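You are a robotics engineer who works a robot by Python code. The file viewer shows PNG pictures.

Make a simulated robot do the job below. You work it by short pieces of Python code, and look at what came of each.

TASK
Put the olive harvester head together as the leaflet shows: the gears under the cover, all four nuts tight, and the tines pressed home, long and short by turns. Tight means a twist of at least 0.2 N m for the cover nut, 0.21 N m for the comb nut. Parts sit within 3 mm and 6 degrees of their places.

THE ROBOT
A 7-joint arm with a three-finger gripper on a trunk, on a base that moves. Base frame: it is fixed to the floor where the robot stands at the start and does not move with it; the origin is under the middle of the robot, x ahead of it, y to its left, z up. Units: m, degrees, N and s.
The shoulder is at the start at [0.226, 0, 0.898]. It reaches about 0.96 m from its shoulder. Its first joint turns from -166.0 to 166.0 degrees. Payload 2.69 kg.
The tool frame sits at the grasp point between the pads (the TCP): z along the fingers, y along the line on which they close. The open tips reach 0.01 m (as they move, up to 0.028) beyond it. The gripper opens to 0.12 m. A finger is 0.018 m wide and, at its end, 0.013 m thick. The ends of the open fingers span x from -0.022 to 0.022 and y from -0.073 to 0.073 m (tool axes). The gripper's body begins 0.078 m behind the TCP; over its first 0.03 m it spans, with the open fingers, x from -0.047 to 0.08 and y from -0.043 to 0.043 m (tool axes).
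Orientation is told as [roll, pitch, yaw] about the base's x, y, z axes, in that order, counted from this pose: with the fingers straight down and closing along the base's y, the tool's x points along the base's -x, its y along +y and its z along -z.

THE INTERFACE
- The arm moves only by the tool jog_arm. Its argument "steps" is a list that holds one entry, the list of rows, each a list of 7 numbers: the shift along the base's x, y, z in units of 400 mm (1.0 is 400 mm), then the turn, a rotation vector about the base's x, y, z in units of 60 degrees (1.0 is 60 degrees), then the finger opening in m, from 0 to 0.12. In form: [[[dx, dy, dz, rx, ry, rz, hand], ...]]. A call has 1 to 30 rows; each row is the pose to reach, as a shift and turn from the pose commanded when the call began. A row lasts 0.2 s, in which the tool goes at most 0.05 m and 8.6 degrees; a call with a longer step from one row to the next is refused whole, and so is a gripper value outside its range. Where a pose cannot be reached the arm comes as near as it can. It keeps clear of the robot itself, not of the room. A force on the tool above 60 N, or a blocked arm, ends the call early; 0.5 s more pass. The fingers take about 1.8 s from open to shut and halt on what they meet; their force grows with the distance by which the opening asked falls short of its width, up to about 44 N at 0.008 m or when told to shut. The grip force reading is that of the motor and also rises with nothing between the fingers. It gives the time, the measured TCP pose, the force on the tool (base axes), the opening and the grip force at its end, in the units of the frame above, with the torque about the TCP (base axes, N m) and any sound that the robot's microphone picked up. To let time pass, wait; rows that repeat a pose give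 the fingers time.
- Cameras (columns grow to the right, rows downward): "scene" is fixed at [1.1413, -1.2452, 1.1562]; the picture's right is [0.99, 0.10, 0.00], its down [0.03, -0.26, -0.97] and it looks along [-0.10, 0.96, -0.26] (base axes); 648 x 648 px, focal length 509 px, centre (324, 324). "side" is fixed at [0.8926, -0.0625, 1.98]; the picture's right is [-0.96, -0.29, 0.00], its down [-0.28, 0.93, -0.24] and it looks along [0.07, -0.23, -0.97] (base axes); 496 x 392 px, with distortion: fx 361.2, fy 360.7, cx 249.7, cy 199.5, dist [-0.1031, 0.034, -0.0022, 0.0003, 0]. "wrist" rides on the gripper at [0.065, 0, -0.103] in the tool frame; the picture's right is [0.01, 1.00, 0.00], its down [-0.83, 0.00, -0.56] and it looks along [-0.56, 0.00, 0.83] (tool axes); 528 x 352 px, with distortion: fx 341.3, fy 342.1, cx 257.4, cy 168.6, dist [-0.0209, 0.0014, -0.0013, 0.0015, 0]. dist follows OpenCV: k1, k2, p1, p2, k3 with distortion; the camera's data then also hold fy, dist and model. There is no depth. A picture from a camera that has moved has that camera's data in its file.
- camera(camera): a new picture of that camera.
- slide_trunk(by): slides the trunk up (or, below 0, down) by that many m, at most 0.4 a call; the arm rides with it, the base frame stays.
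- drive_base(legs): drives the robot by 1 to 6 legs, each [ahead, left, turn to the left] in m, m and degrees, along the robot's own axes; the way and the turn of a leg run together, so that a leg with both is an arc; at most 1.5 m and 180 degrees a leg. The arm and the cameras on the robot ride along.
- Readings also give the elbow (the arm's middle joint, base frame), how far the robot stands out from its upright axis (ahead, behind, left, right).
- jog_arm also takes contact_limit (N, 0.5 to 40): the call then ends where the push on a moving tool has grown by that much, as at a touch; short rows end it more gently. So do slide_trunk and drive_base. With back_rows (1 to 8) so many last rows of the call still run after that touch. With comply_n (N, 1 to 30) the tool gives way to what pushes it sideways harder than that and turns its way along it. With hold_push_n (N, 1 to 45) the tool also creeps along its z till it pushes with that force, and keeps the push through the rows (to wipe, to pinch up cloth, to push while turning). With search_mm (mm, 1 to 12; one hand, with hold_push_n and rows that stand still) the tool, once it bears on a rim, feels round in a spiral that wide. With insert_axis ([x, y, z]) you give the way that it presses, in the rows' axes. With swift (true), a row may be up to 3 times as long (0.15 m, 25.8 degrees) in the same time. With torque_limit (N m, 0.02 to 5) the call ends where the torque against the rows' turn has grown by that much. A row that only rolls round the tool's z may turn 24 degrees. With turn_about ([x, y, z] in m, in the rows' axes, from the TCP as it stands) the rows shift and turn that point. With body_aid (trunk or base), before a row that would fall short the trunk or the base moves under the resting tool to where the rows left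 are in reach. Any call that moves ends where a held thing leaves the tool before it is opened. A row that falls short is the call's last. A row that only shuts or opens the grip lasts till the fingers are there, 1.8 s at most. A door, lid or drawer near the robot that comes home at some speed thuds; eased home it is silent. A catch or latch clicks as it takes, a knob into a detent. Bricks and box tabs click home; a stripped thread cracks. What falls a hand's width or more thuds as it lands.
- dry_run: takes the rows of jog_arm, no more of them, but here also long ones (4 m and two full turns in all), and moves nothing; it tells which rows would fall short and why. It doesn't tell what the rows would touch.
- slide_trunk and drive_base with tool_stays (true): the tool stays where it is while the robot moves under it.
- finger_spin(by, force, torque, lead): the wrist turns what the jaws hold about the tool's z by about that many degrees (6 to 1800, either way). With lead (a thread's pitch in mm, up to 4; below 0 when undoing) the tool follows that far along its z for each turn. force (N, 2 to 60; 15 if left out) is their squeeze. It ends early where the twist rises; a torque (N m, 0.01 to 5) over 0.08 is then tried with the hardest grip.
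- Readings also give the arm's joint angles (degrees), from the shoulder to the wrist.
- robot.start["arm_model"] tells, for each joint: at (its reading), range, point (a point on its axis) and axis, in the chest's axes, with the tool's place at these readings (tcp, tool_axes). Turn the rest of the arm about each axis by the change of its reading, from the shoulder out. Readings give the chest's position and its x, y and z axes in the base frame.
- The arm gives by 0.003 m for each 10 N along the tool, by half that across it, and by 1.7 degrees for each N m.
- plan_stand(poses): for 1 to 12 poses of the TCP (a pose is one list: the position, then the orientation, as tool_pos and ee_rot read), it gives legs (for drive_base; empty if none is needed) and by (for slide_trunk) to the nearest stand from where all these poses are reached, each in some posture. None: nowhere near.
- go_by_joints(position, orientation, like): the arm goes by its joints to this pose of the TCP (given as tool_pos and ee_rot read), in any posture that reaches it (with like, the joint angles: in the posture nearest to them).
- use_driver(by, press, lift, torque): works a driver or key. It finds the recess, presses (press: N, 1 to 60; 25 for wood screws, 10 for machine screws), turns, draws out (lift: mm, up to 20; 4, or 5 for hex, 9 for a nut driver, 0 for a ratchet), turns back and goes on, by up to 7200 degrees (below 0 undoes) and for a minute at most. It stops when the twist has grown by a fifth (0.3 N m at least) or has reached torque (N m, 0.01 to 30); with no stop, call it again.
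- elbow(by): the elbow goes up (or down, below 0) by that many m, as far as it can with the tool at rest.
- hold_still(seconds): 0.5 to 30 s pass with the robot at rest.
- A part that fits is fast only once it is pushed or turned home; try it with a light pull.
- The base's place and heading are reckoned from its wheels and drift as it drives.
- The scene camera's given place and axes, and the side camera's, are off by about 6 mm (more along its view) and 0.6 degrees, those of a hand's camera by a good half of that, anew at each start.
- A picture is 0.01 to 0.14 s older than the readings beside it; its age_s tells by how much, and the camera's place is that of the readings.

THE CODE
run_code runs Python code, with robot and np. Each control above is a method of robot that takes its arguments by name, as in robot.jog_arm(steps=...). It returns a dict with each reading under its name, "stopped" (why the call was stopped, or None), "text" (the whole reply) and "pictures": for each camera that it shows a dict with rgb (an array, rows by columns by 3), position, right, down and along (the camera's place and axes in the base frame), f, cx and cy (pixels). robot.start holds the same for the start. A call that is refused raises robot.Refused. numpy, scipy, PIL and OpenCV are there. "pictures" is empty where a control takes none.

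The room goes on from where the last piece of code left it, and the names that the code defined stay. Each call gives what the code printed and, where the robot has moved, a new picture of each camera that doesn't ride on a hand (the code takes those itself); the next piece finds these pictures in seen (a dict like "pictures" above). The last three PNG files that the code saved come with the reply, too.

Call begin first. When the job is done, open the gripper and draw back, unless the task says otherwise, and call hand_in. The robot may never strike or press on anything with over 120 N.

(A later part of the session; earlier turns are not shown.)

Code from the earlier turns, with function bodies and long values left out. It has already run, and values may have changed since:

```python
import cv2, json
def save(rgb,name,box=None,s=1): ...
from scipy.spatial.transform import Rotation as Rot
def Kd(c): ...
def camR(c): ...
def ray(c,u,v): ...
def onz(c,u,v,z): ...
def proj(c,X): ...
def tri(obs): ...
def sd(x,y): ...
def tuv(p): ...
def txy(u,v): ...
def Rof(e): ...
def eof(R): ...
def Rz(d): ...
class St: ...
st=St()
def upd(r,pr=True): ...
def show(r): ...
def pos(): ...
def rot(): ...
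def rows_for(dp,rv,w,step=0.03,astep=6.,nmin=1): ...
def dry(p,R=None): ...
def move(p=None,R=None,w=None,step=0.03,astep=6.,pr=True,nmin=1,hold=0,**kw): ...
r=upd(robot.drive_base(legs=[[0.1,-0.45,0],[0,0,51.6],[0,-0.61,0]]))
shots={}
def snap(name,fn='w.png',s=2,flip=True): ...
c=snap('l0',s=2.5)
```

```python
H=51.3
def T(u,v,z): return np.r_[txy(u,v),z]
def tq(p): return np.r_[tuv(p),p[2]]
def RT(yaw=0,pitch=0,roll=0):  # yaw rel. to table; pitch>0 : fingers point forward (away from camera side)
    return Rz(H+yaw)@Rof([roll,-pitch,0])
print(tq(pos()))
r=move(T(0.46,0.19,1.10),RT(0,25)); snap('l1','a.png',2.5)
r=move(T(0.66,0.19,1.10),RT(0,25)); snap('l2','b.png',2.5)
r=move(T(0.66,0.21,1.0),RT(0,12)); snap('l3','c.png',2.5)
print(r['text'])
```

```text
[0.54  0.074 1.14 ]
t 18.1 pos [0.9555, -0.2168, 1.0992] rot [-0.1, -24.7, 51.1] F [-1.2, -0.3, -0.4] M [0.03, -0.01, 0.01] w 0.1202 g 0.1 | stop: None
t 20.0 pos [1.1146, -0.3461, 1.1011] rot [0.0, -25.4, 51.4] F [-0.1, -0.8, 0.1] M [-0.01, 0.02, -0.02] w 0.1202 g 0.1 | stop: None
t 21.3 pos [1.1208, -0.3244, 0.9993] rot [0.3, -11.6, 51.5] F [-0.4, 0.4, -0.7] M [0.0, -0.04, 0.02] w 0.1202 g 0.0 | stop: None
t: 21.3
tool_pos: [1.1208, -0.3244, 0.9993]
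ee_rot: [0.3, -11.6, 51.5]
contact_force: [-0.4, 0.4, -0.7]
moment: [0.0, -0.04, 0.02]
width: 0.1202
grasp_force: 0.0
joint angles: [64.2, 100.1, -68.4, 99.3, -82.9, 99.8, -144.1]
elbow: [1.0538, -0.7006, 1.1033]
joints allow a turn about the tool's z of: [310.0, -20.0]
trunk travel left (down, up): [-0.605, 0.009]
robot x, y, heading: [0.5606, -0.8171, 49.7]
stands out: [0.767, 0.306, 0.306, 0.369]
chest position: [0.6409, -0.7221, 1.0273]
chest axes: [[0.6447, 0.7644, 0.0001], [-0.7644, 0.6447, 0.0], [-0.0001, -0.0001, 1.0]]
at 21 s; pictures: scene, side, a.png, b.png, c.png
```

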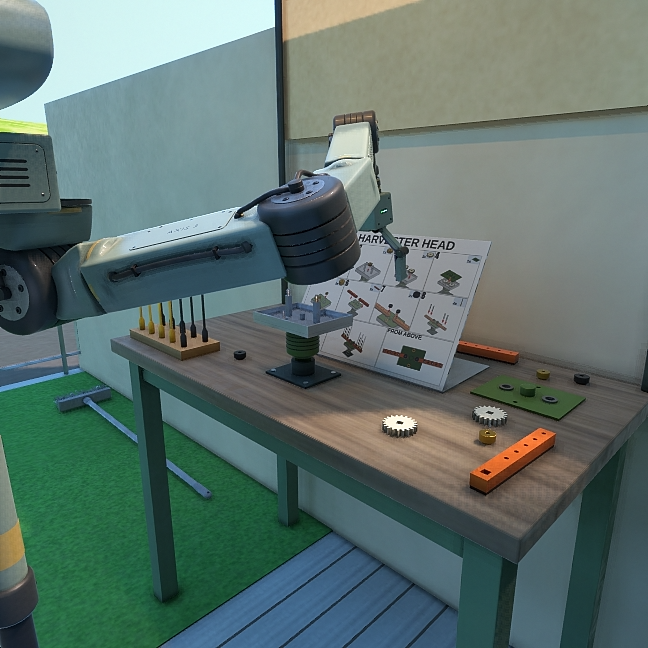

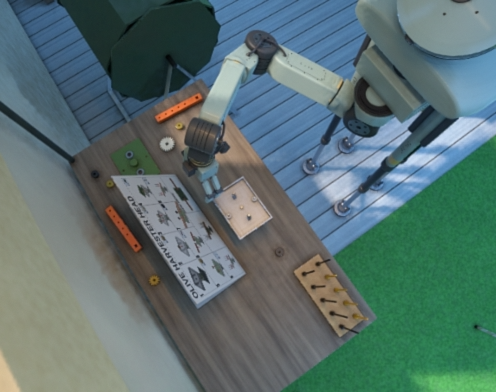

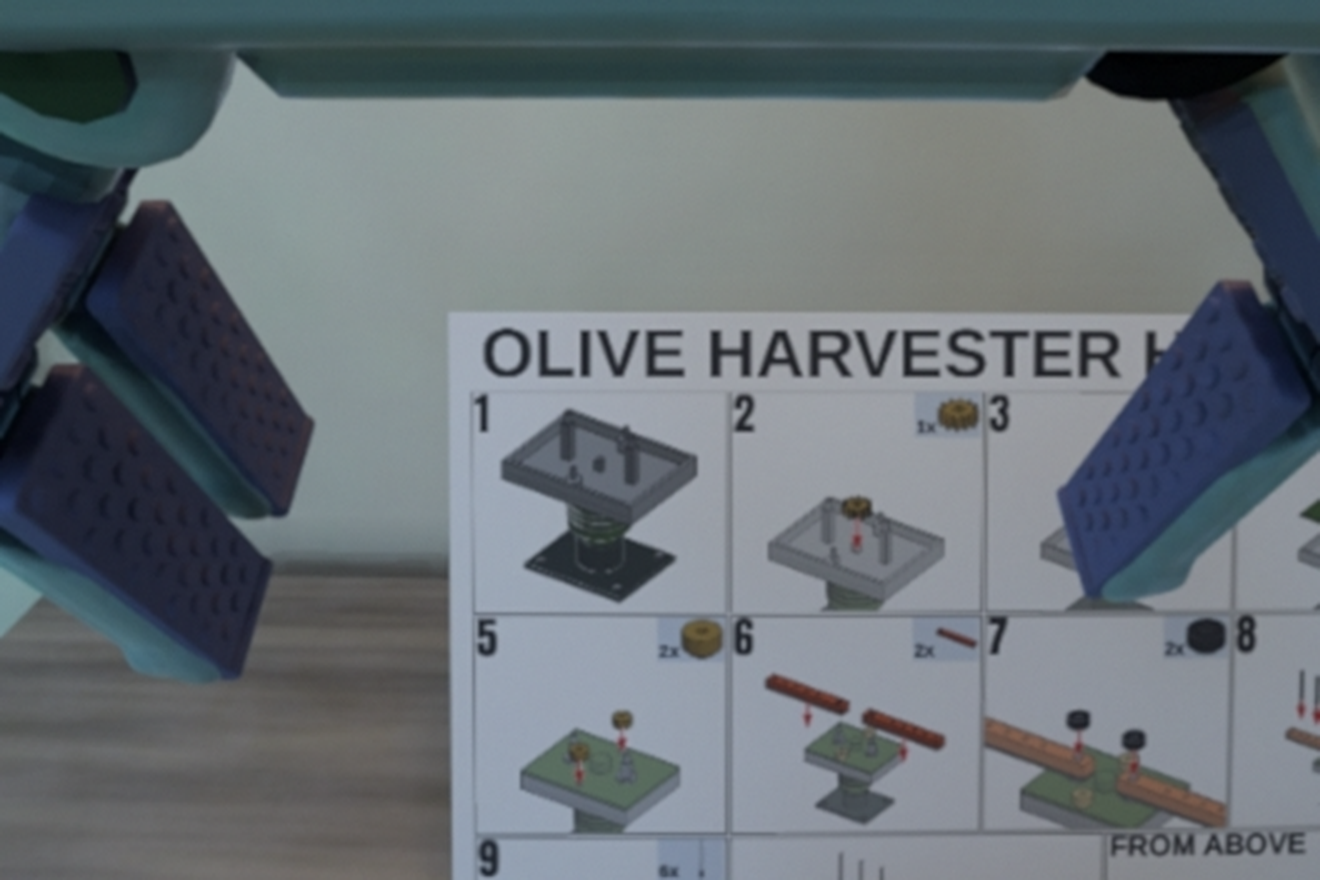

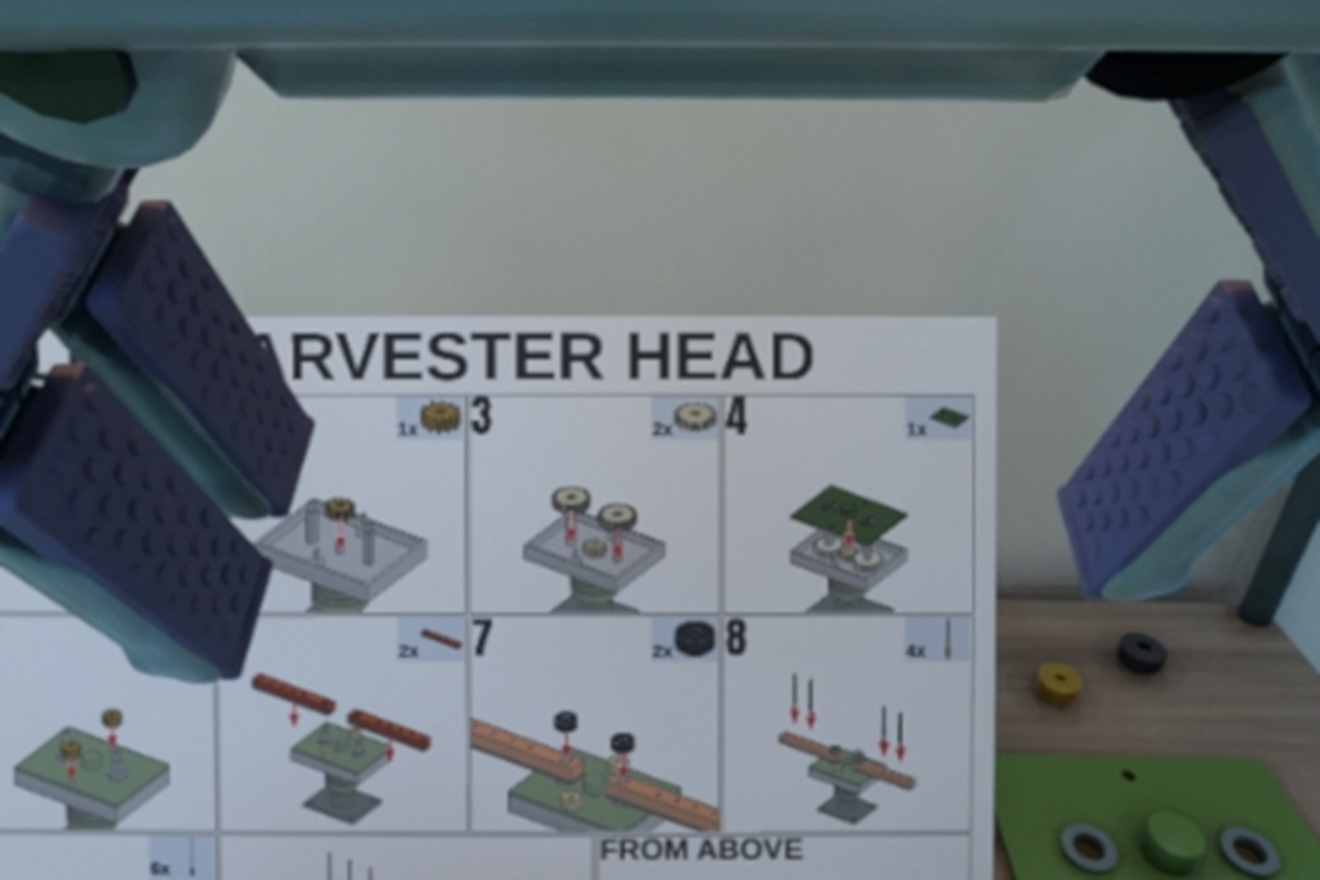

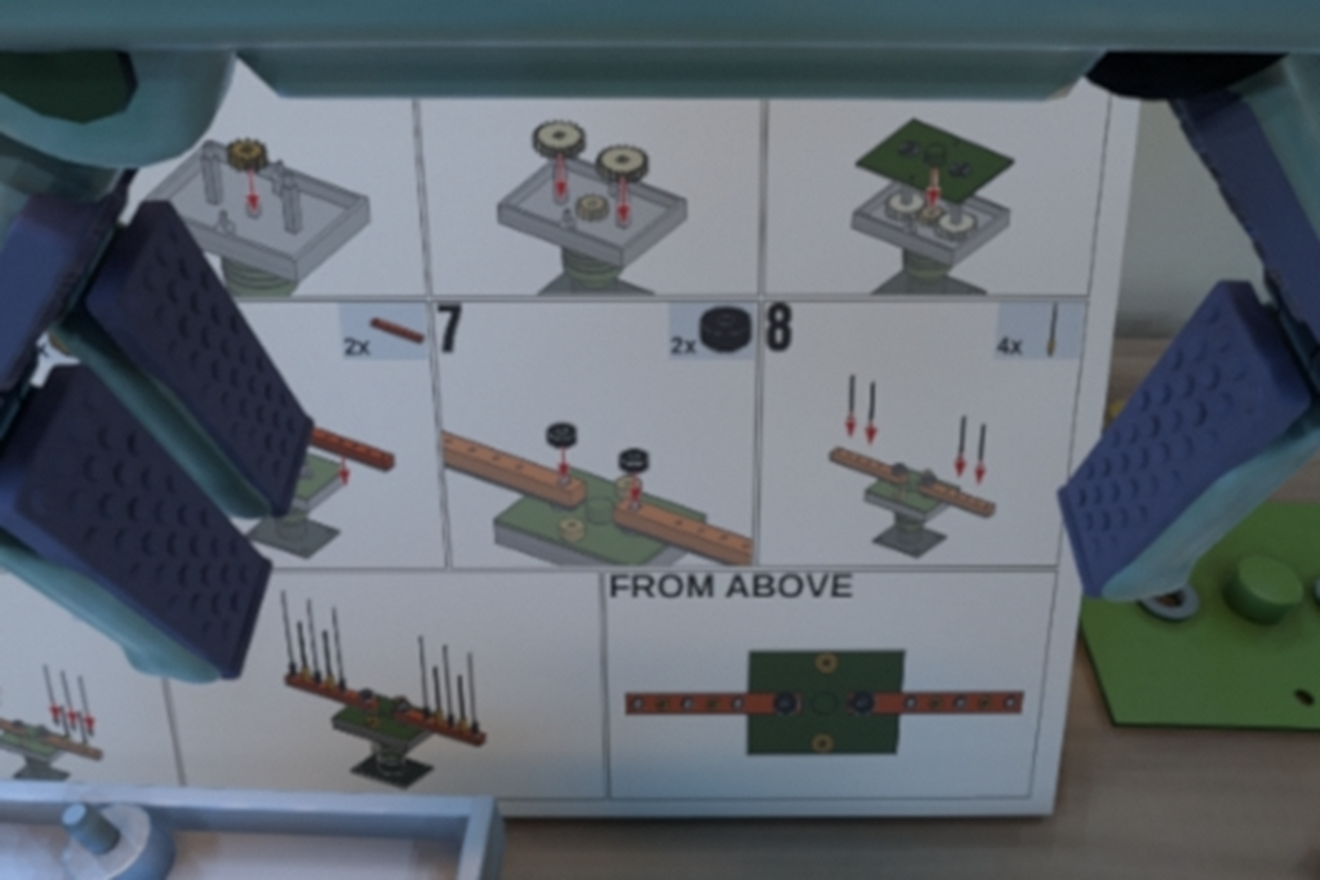

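```python
hc=np.array([0.527,0.165])
def viewpose(c,z,yaw,off,pitch=0,roll=0):
    R=RT(yaw,pitch,roll); d=Rz(H+yaw)@np.array([1,0,0.])
    return T(c[0],c[1],z)-off*d,R
r=move(T(0.62,0.17,1.04),RT(0))
for i,yaw in enumerate([0,-45,-90,-135,-180]):
    p,R=viewpose(hc,1.01,yaw,0.03)
    r=move(p,R,hold=2); print(r['joint angles']); snap('h%d'%i,None)
def grid(names,fn,cols=2,s=1.5,box=None):
    ims=[shots[n]['rgb'][::-1,::-1] for n in names]
    if box: ims=[im[box[1]:box[3],box[0]:box[2]] for im in ims]
    while len(ims)%cols: ims.append(np.zeros_like(ims[0]))
    save(np.vstack([np.hstack(ims[i:i+cols]) for i in range(0,len(ims),cols)]),fn,None,s)
grid(['h1','h2','h3','h4'],'b.png'); save(shots['h0']['rgb'][::-1,::-1],'a.png',None,2.5)
```

```text
t 22.4 pos [1.07, -0.3345, 1.0403] rot [-0.5, 0.0, 51.1] F [-1.1, 0.3, -0.4] M [0.0, -0.03, 0.01] w 0.1202 g 0.0 | stop: None
t 23.7 pos [0.9716, -0.3026, 1.0092] rot [-0.1, -0.4, 51.1] F [-0.3, -1.5, 0.8] M [0.0, -0.03, -0.02] w 0.1202 g 0.0 | stop: None
[55.7, 108.5, -70.0, 107.3, -66.3, 102.4, -123.8]
t 25.8 pos [0.963, -0.2843, 1.0109] rot [0.3, 0.2, 6.4] F [-0.2, 0.2, -0.2] M [0.0, -0.01, -0.02] w 0.1202 g 0.1 | stop: None
[53.7, 112.5, -73.5, 105.0, -63.5, 98.5, -79.8]
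t 27.9 pos [0.9698, -0.2615, 1.0093] rot [0.1, 0.1, -38.6] F [0.3, 0.0, 0.2] M [0.02, 0.02, -0.01] w 0.1202 g 0.0 | stop: None
[50.1, 112.8, -75.7, 100.6, -64.7, 98.7, -36.1]
t 30.0 pos [0.9908, -0.2484, 1.0103] rot [-0.2, -0.1, -83.6] F [0.1, 0.2, 0.1] M [-0.01, 0.01, 0.01] w 0.1202 g 0.1 | stop: None
[48.8, 115.1, -79.4, 95.9, -63.6, 97.0, 4.5]
t 32.1 pos [1.0097, -0.2574, 1.0095] rot [0.1, 0.1, -128.8] F [0.9, -1.1, -1.2] M [0.0, -0.01, 0.04] w 0.1202 g 0.0 | stop: None
[50.4, 114.4, -79.1, 94.9, -64.6, 97.9, 47.2]
at 32 s; pictures: scene, side, b.png, a.png
```

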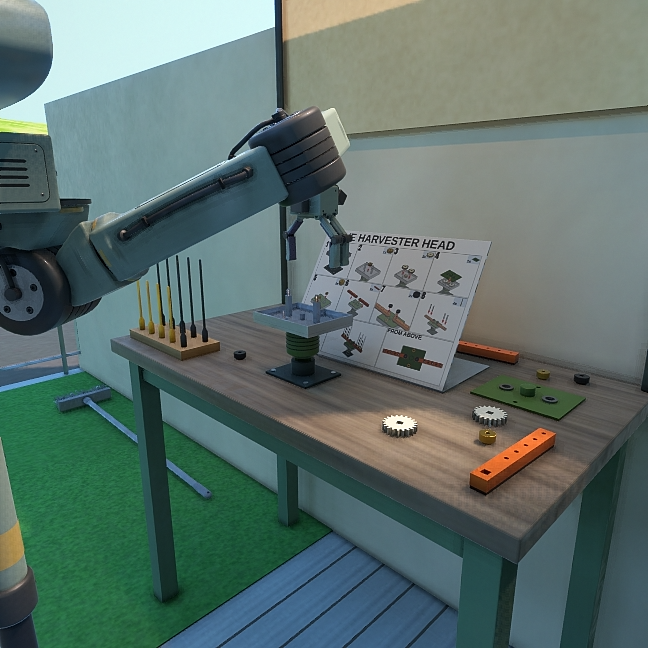

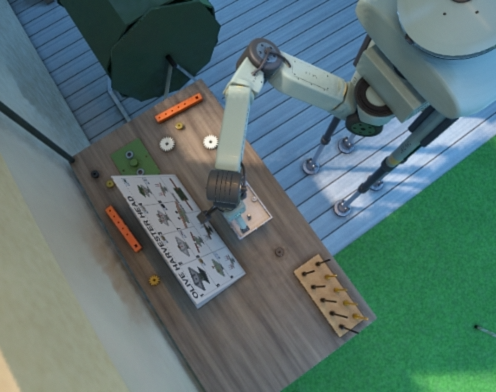

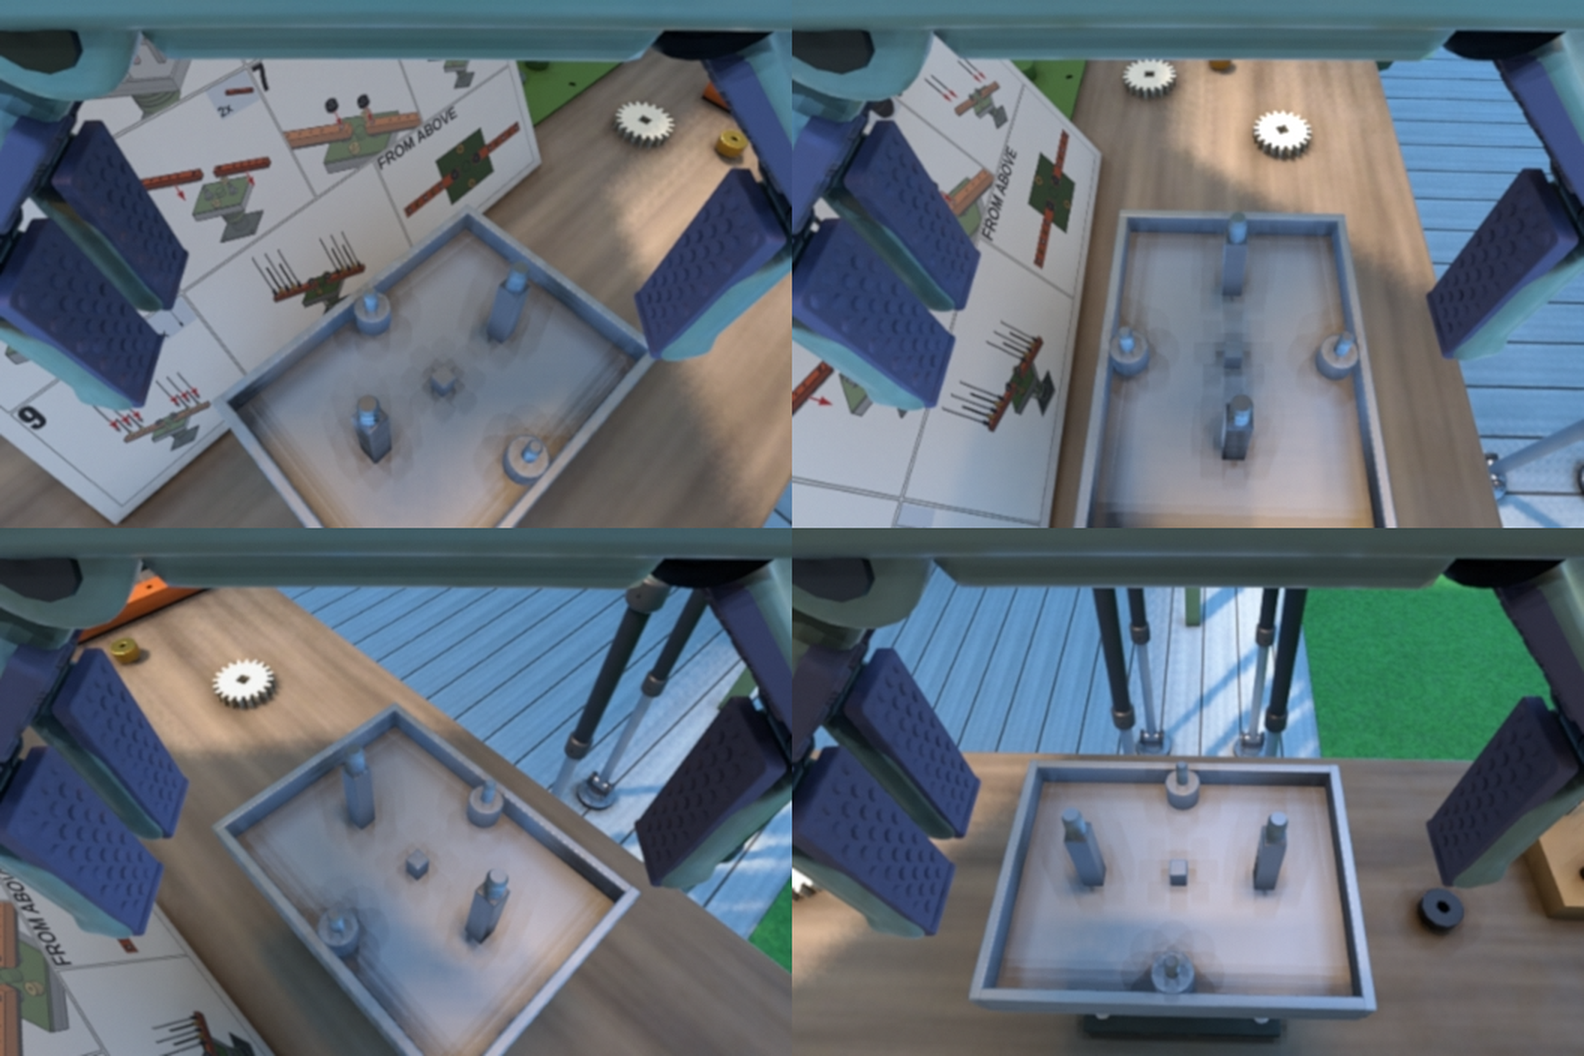

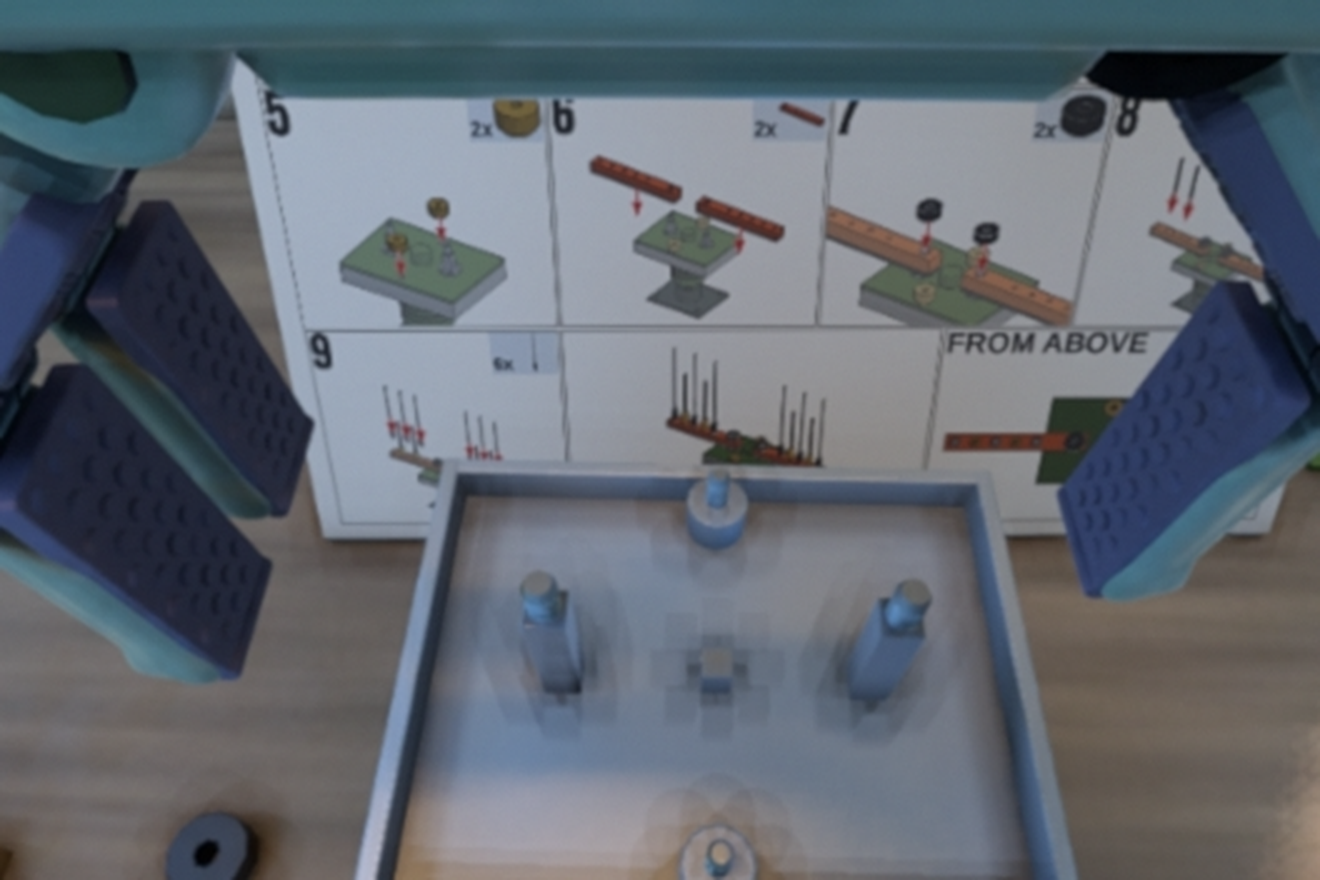

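```python
vs=[(-225,1.01,0.05,0,0),(-270,1.01,0.06,0,0),(-180,1.02,0.03,-18,0),(-135,1.04,0.07,0,0),(-90,1.01,0.0,-20,0),(-90,1.01,0.09,20,0),(0,1.01,0.09,20,0),(0,1.01,0.06,0,0),(0,1.02,0.05,0,15),(0,1.02,0.05,0,-15)]
for i,(yaw,z,off,pi,ro) in enumerate(vs):
    p,R=viewpose(hc,z,yaw,off,pi,ro)
    t=dry(p,R)
    if 'every row' not in t: print(i,t); continue
    r=move(p,R,hold=2); print(r['joint angles'],r['elbow']); snap('h%d'%(i+5),None)
grid([n for n in shots if n[0]=='h'][5:],'a.png',3,1)
```

```text
t 34.2 pos [1.0432, -0.2737, 1.0113] rot [0.0, 0.0, -173.7] F [0.8, 0.6, 0.2] M [0.02, 0.0, 0.0] w 0.1202 g 0.1 | stop: None
[53.6, 115.9, -81.2, 92.8, -63.5, 96.6, 86.3] [1.0291, -0.6303, 1.1889]
t 36.3 pos [1.0396, -0.3181, 1.0097] rot [0.1, -0.3, 141.2] F [-0.1, 0.0, -0.3] M [-0.02, 0.01, -0.02] w 0.1202 g 0.2 | stop: None
[61.4, 114.8, -77.6, 100.2, -62.8, 96.6, 132.0] [1.0276, -0.6731, 1.1852]
t 40.0 pos [1.0116, -0.2552, 1.0206] rot [0.2, 18.1, -128.2] F [0.0, 0.3, -0.2] M [-0.03, 0.0, -0.02] w 0.1202 g 0.1 | stop: None
[56.7, 107.5, -68.8, 109.4, -81.1, 93.0, 54.8] [1.042, -0.6546, 1.1471]
t 42.1 pos [0.9824, -0.211, 1.0384] rot [0.1, 0.1, -83.9] F [0.4, -0.5, 0.9] M [0.01, -0.03, 0.03] w 0.1202 g 0.1 | stop: None
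[39.0, 108.3, -71.8, 87.0, -71.7, 108.2, 7.5] [1.0305, -0.5488, 1.1523]
t 44.4 pos [0.9955, -0.2796, 1.011] rot [-0.1, 20.1, -38.6] F [0.9, 0.4, 0.3] M [-0.01, -0.01, 0.0] w 0.1202 g 0.1 | stop: None
[56.8, 95.0, -63.6, 100.3, -65.2, 99.9, -40.2] [1.0623, -0.6561, 1.0769]
t 46.3 pos [0.9181, -0.2265, 1.0112] rot [-0.2, -20.4, -38.9] F [1.0, 0.1, 0.1] M [0.04, 0.03, 0.0] w 0.1202 g 0.1 | stop: None
[30.4, 117.1, -83.4, 95.7, -70.7, 111.8, -25.3] [0.9932, -0.506, 1.1951]
t 50.0 pos [0.9388, -0.3476, 1.0087] rot [0.1, -20.0, 51.3] F [0.7, -0.6, -0.1] M [-0.05, 0.01, -0.01] w 0.1202 g 0.0 | stop: None
[67.2, 102.4, -57.7, 131.5, -77.3, 97.0, -113.0] [1.0445, -0.725, 1.1234]
t 51.4 pos [0.9532, -0.3257, 1.0103] rot [0.3, 0.3, 51.5] F [-0.7, 0.3, -0.5] M [0.02, -0.01, -0.02] w 0.1202 g 0.1 | stop: None
[58.6, 107.8, -67.7, 112.2, -64.1, 102.5, -121.5] [1.0428, -0.6634, 1.1507]
t 52.4 pos [0.9618, -0.3186, 1.0212] rot [15.0, -0.1, 51.1] F [0.6, -0.1, 0.3] M [0.02, 0.01, 0.01] w 0.1202 g 0.0 | stop: None
[62.3, 100.3, -63.4, 109.7, -61.0, 98.6, -125.3] [1.0553, -0.6873, 1.108]
t 54.1 pos [0.9619, -0.3187, 1.0185] rot [-15.2, 0.1, 50.9] F [0.0, -0.7, 0.2] M [-0.03, 0.02, 0.0] w 0.1202 g 0.0 | stop: None
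[51.7, 116.2, -73.6, 109.4, -67.2, 108.6, -119.7] [1.025, -0.6221, 1.1927]
at 54 s; pictures: scene, side, a.png
```

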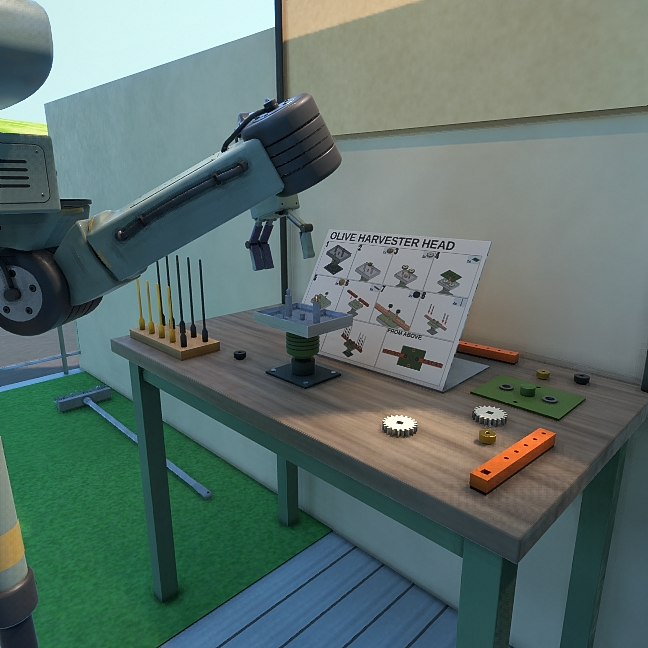

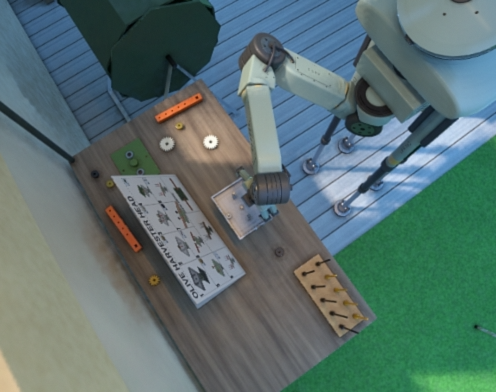

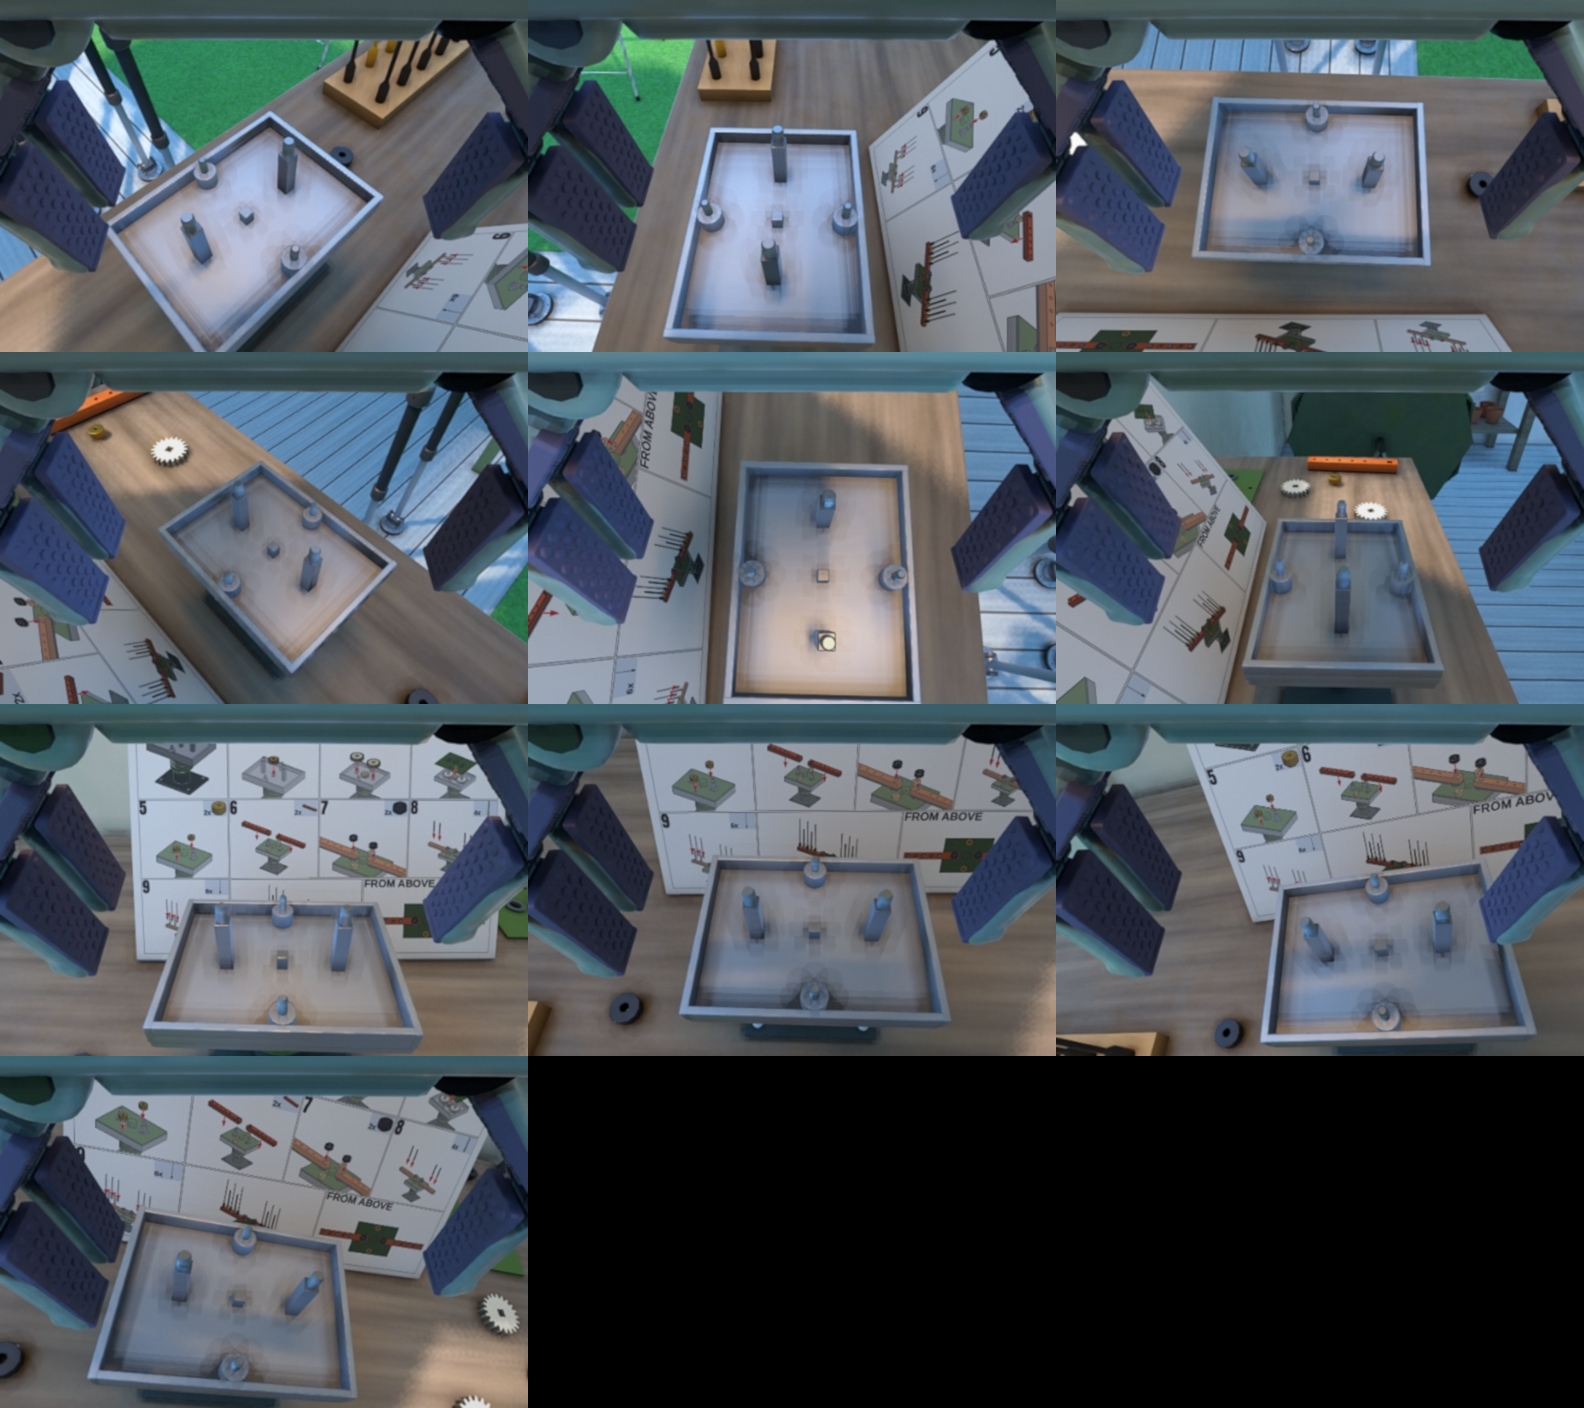

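```python
from scipy.optimize import least_squares
from scipy.ndimage import map_coordinates, gaussian_filter
def unflip(x,y,s=1,ox=0,oy=0): return 527-((x-ox+.5)/s-.5), 351-((y-oy+.5)/s-.5)
he=np.zeros(6)  # mount error in camera axes: rotvec(deg), shift(mm)
def orth(R):
    u,s,vt=np.linalg.svd(R); return u@vt
def cc(c,h=None,d=None):
    h=he if h is None else h
    R=orth(camR(c)); p=np.array(c['position'])+R@h[3:]/1000; R=R@Rot.from_rotvec(h[:3],degrees=True).as_matrix()
    if d is not None:
        Q=Rot.from_rotvec(d[:3],degrees=True).as_matrix(); p=c['tp']+Q@(p-c['tp'])+d[3:]/1000; R=Q@R
    o=dict(c); o['position']=p; o['right'],o['down'],o['along']=R.T; return o
man={'h5':(0,0,[(269,112),(382,198)]),'h6':(528,0,[(709,128),(858,129),(664,338),(875,343)]),'h7':(1056,0,[(1213,97),(1424,102),(1193,258),(1430,263)]),
'h8':(0,352,[(261,463),(396,564),(291,670),(160,528)]),'h9':(528,352,[(741,462),(908,465)]),'h10':(1056,352,[(1278,519),(1410,520),(1243,667),(1442,669)]),
'h11':(0,704,[(188,900),(380,902),(144,1027),(422,1031)]),'h12':(528,704,[(713,857),(917,859),(680,1015),(949,1019)]),'h13':(1056,704,[(1278,886),(1262,1041),(1535,1034)]),'h14':(0,1056,[(142,1210),(349,1241),(89,1377),(356,1394)])}
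def hpts(m,L):
    # m: x,y,z,yaw(deg of long axis)
    return np.array(m[:3])+np.atleast_2d(L)@Rz(m[3]).T
sg=np.array([[-1,-1,0],[1,-1,0],[1,1,0],[-1,1,0.]])
m0=np.r_[T(0.53,0.165,0.914),-38.7]; 
obs=[]
for n,(ox,oy,l) in man.items():
    pr_=proj(shots[n],hpts(m0,sg*[.078,.058,0]))
    for q in l:
        uv=np.array(unflip(*q,1,ox,oy)); obs.append((n,np.argmin(np.linalg.norm(pr_-uv,axis=1)),uv))
def res(x):
    X=hpts(x[:4],sg*[x[4],x[5],0]); cs={n:cc(shots[n],x[6:]) for n in man}
    return np.concatenate([proj(cs[n],X[i])[0]-uv for n,i,uv in obs]+[x[6:9]/1.0,x[9:]/8])
s=least_squares(res,np.r_[m0,.078,.058,np.zeros(6)],x_scale=np.r_[[.001]*3,1,.001,.001,[1]*6]); print(s.x,np.std(s.fun),tq(s.x[:3]))
x0=s.x.copy()
```

```text
[  0.9899  -0.2974   0.9096 -40.7235   0.0797   0.0594   0.0837   0.828    1.1292  -3.6441   5.9673  -3.0561] 1.903290364494866 [0.536  0.1496 0.9096]
at 54 s; pictures: none, as the robot has not moved
```

```python
for (n,i,uv),e in zip(obs,s.fun[:-6].reshape(-1,2)): print(n,i,e.round(1),end=' | ')
print()
def gmask(c):
    # gripper mask in raw pixel coords for open fingers
    m=np.ones((352,528),np.uint8)
    for poly in ([(0,0),(528,0),(528,165),(478,238),(435,243),(420,195),(484,110),(460,45),(95,45),(60,75),(129,166),(112,225),(97,276),(48,274),(0,228)],):
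        cv2.fillPoly(m,[np.array(poly,np.int32)],0)
    return m[::-1,::-1]
GM=gmask(None)
def drawpts(c,X,im,s,col=(255,0,0),r=1):
    for p in proj(c,X):
        if np.all(np.abs(p)<5000): cv2.circle(im,(int(round(((527-p[0])+.5)*s*8-4)),int(round(((351-p[1])+.5)*s*8-4))),r*8,col,-1,cv2.LINE_AA,3)
def big(c,s): return cv2.resize(np.ascontiguousarray(c['rgb'][::-1,::-1]),None,fx=s,fy=s,interpolation=cv2.INTER_CUBIC)
def rectpts(a,b,z=0,n=20):
    C=sg*[a,b,0]+[0,0,z]; t=(np.arange(n)/n)[:,None]
    return np.vstack([C[i]+(C[(i+1)%4]-C[i])*t for i in range(4)])
ims=[]
for n in ['h0','h2','h4','h6','h7','h12']:
    im=big(shots[n],1.5); drawpts(cc(shots[n],x0[6:]),hpts(x0[:4],rectpts(x0[4],x0[5])),im,1.5); ims.append(im)
save(np.vstack([np.hstack(ims[i:i+2]) for i in (0,2,4)]),'a.png')
```

```text
h5 0 [-1.4  2.1] | h5 3 [-2.   3.1] | h6 0 [-2.3 -2.2] | h6 3 [ 2.9 -1.6] | h6 1 [0. 0.] | h6 2 [ 1.3 -0.5] | h7 1 [-1.1 -1.7] | h7 0 [ 2.2 -0.2] | h7 2 [-0.1  2. ] | h7 3 [ 0.2 -0.3] | h8 1 [-0.5  3.2] | h8 0 [-1.5  2. ] | h8 3 [-0.9 -1.5] | h8 2 [ 0.7 -1.2] | h9 2 [-0.2 -1. ] | h9 1 [ 0.2 -0.9] | h10 2 [-1.8 -0.2] | h10 1 [7.5 0.3] | h10 3 [1.3 0.4] | h10 0 [-0.1 -1.4] | h11 3 [-2.6  1.4] | h11 2 [1.5 2.2] | h11 0 [-0.3  0.8] | h11 1 [-1.8 -1.5] | h12 3 [-1.8 -0.8] | h12 2 [-1.5 -0.4] | h12 0 [-2.   0.9] | h12 1 [-2. -2.] | h13 3 [-0.7  0.5] | h13 0 [2.2 0.6] | h13 1 [0.6 1. ] | h14 3 [1.1 2.5] | h14 2 [7.5 0.2] | h14 0 [-0.4  0. ] | h14 1 [-2.1 -3.6] |
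at 54 s; pictures: a.png
```

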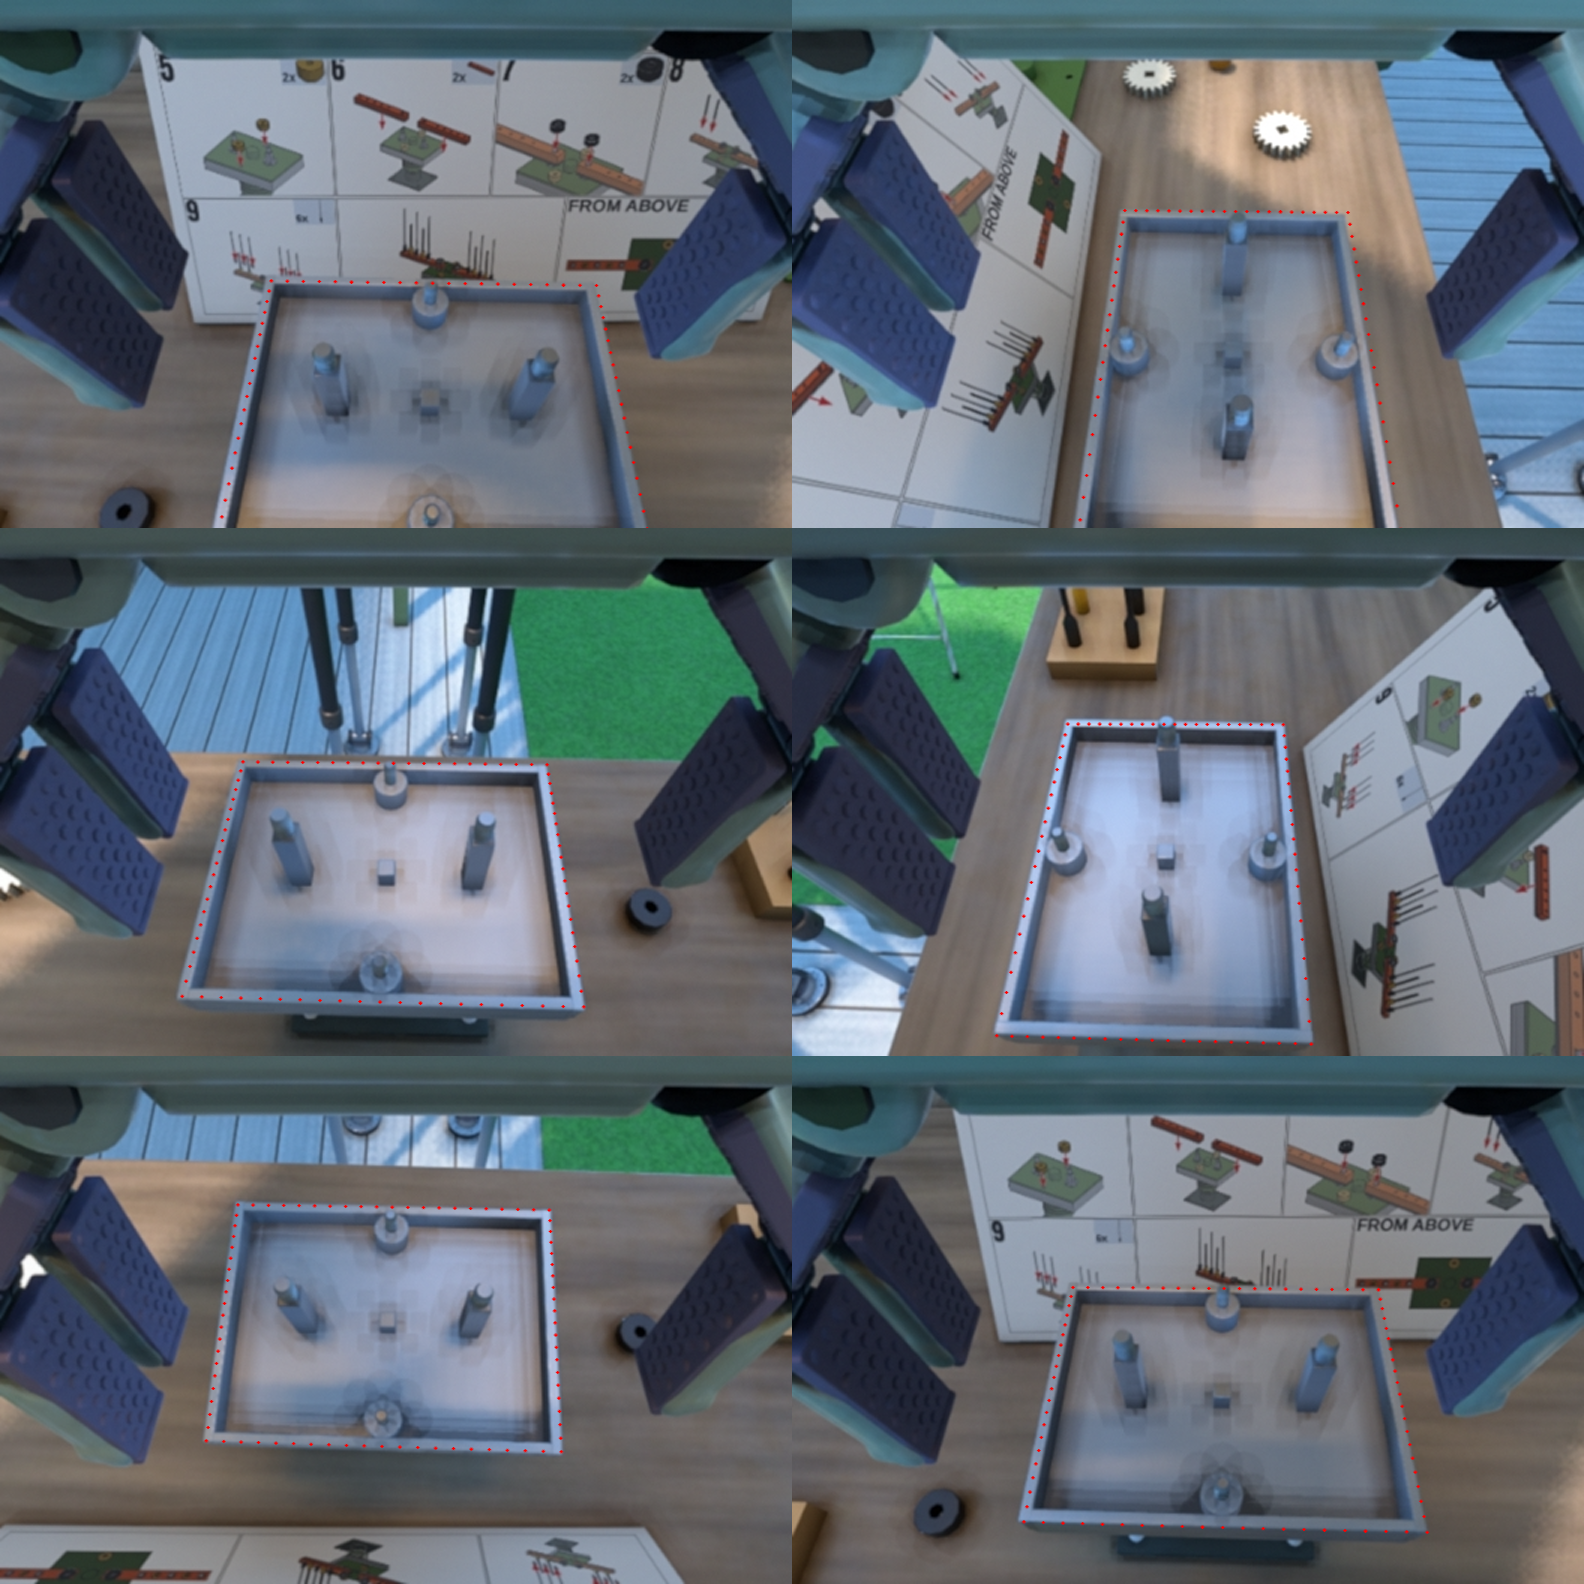

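```python
def fimg(c):
    if 'f32' not in c: c['f32']=np.stack([gaussian_filter(c['rgb'][...,k].astype(np.float32),0.6) for k in range(3)],-1)
    return c['f32']
def fproj(c,X):
    Xc=(np.atleast_2d(X)-c['position'])@camR(c); x=Xc[:,0]/Xc[:,2]; y=Xc[:,1]/Xc[:,2]
    k1,k2,p1,p2,k3=c['dist'] if 'dist' in c else np.zeros(5); r2=x*x+y*y; f=1+k1*r2+k2*r2*r2
    return np.c_[c['f']*(x*f+2*p1*x*y+p2*(r2+2*x*x))+c['cx'],c.get('fy',c['f'])*(y*f+p1*(r2+2*y*y)+2*p2*x*y)+c['cy']]
def findedges(c,cam,X,Tn,rng=3.,mask=None,minmag=3.,pol=0,sig=None):
    # X points, Tn tangents (3D). returns idx, measured px, normals
    p=fproj(cam,X); t=fproj(cam,X+Tn*1e-4)-p; t/=np.linalg.norm(t,axis=1)[:,None]+1e-12; nrm=np.c_[-t[:,1],t[:,0]]
    Hh,Ww=c['rgb'].shape[:2]
    ok=(p[:,0]>4)&(p[:,0]<Ww-5)&(p[:,1]>4)&(p[:,1]<Hh-5)
    if mask is not None: ok[ok]&=mask[p[ok,1].round().astype(int),p[ok,0].round().astype(int)]>0
    ss=np.arange(-rng-.75,rng+.76,0.25); F=fimg(c); prof=0
    for a in (-1,0,1):
        Q=p[:,None]+ss[None,:,None]*nrm[:,None]+a*t[:,None]
        prof=prof+np.stack([map_coordinates(F[...,k],[Q[...,1],Q[...,0]],order=1,mode='nearest') for k in range(3)],-1)/3
    G=(prof[:,4:]-prof[:,:-4]); g=np.linalg.norm(G,axis=2)/np.sqrt(3); s2=ss[2:-2]
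    if pol: g=g*(np.sign(G.sum(2))==pol)
    pk=np.zeros_like(g,bool); pk[:,1:-1]=(g[:,1:-1]>=g[:,2:])&(g[:,1:-1]>g[:,:-2])
    sc=g*pk*np.exp(-0.5*(s2/(sig or rng))**2); j=sc.argmax(1); ii=np.arange(len(j)); ok&=(sc[ii,j]>0)&(g[ii,j]>minmag)
    j=np.clip(j,1,len(s2)-2); a,b,d=g[ii,j-1],g[ii,j],g[ii,j+1]; off=s2[j]+0.25*np.clip(0.5*(a-d)/(a-2*b+d-1e-9),-1,1)
    return np.where(ok)[0],(p+off[:,None]*nrm)[ok],nrm[ok]
def rectedge(a,b,z=0,n=16,mar=0.08):
    C=sg*[a,b,0]+[0,0,z]; t=np.linspace(mar,1-mar,n)[:,None]
    X=np.vstack([C[i]+(C[(i+1)%4]-C[i])*t for i in range(4)]); Tn=np.vstack([np.tile((C[(i+1)%4]-C[i])/np.linalg.norm(C[(i+1)%4]-C[i]),(n,1)) for i in range(4)])
    return X,Tn
names=['h%d'%i for i in range(15)]+['l0','l1','l2','l3']
# SIFT tracks
sift=cv2.SIFT_create(contrastThreshold=0.02); kp={}
for n in names:
    g=cv2.cvtColor(shots[n]['rgb'],cv2.COLOR_RGB2GRAY); k,d=sift.detectAndCompute(g,cv2.erode(np.ascontiguousarray(GM),np.ones((11,11),np.uint8)))
    kp[n]=(np.array([q.pt for q in k])-0.25,d,np.array([q.size for q in k]))
cs={n:cc(shots[n],x0[6:]) for n in names}
par={}
def fnd(a):
    while par.setdefault(a,a)!=a: a=par[a]
    return a
bf=cv2.BFMatcher()
for i,a_ in enumerate(names):
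    for b in names[i+1:]:
        for m,m2 in bf.knnMatch(kp[a_][1],kp[b][1],k=2):
            if m.distance<0.7*m2.distance and kp[a_][2][m.queryIdx]<9:
                X,e=tri([(cs[a_],*kp[a_][0][m.queryIdx]),(cs[b],*kp[b][0][m.trainIdx])]); q=tq(X)
                if max(e)<2 and 0.76<q[2]<1.07 and 0.2<q[0]<1.0 and 0.235<q[1]<0.45: par[fnd((a_,m.queryIdx))]=fnd((b,m.trainIdx))
tr={}
for k in list(par): tr.setdefault(fnd(k),[]).append(k)
tracks=[]
for l in tr.values():
    if len(l)>=3 and len({a for a,_ in l})==len(l):
        X,e=tri([(cs[a],*kp[a][0][j]) for a,j in l])
        if max(e)<3: tracks.append((X,[(a,kp[a][0][j]) for a,j in l]))
print(len(tracks),{n:sum(any(a==n for a,_ in l) for _,l in tracks) for n in names})
```

```text
247 {'h0': 79, 'h1': 49, 'h2': 21, 'h3': 8, 'h4': 0, 'h5': 11, 'h6': 13, 'h7': 19, 'h8': 8, 'h9': 27, 'h10': 18, 'h11': 108, 'h12': 73, 'h13': 62, 'h14': 84, 'l0': 114, 'l1': 73, 'l2': 96, 'l3': 79}
at 54 s; pictures: none, as the robot has not moved
```

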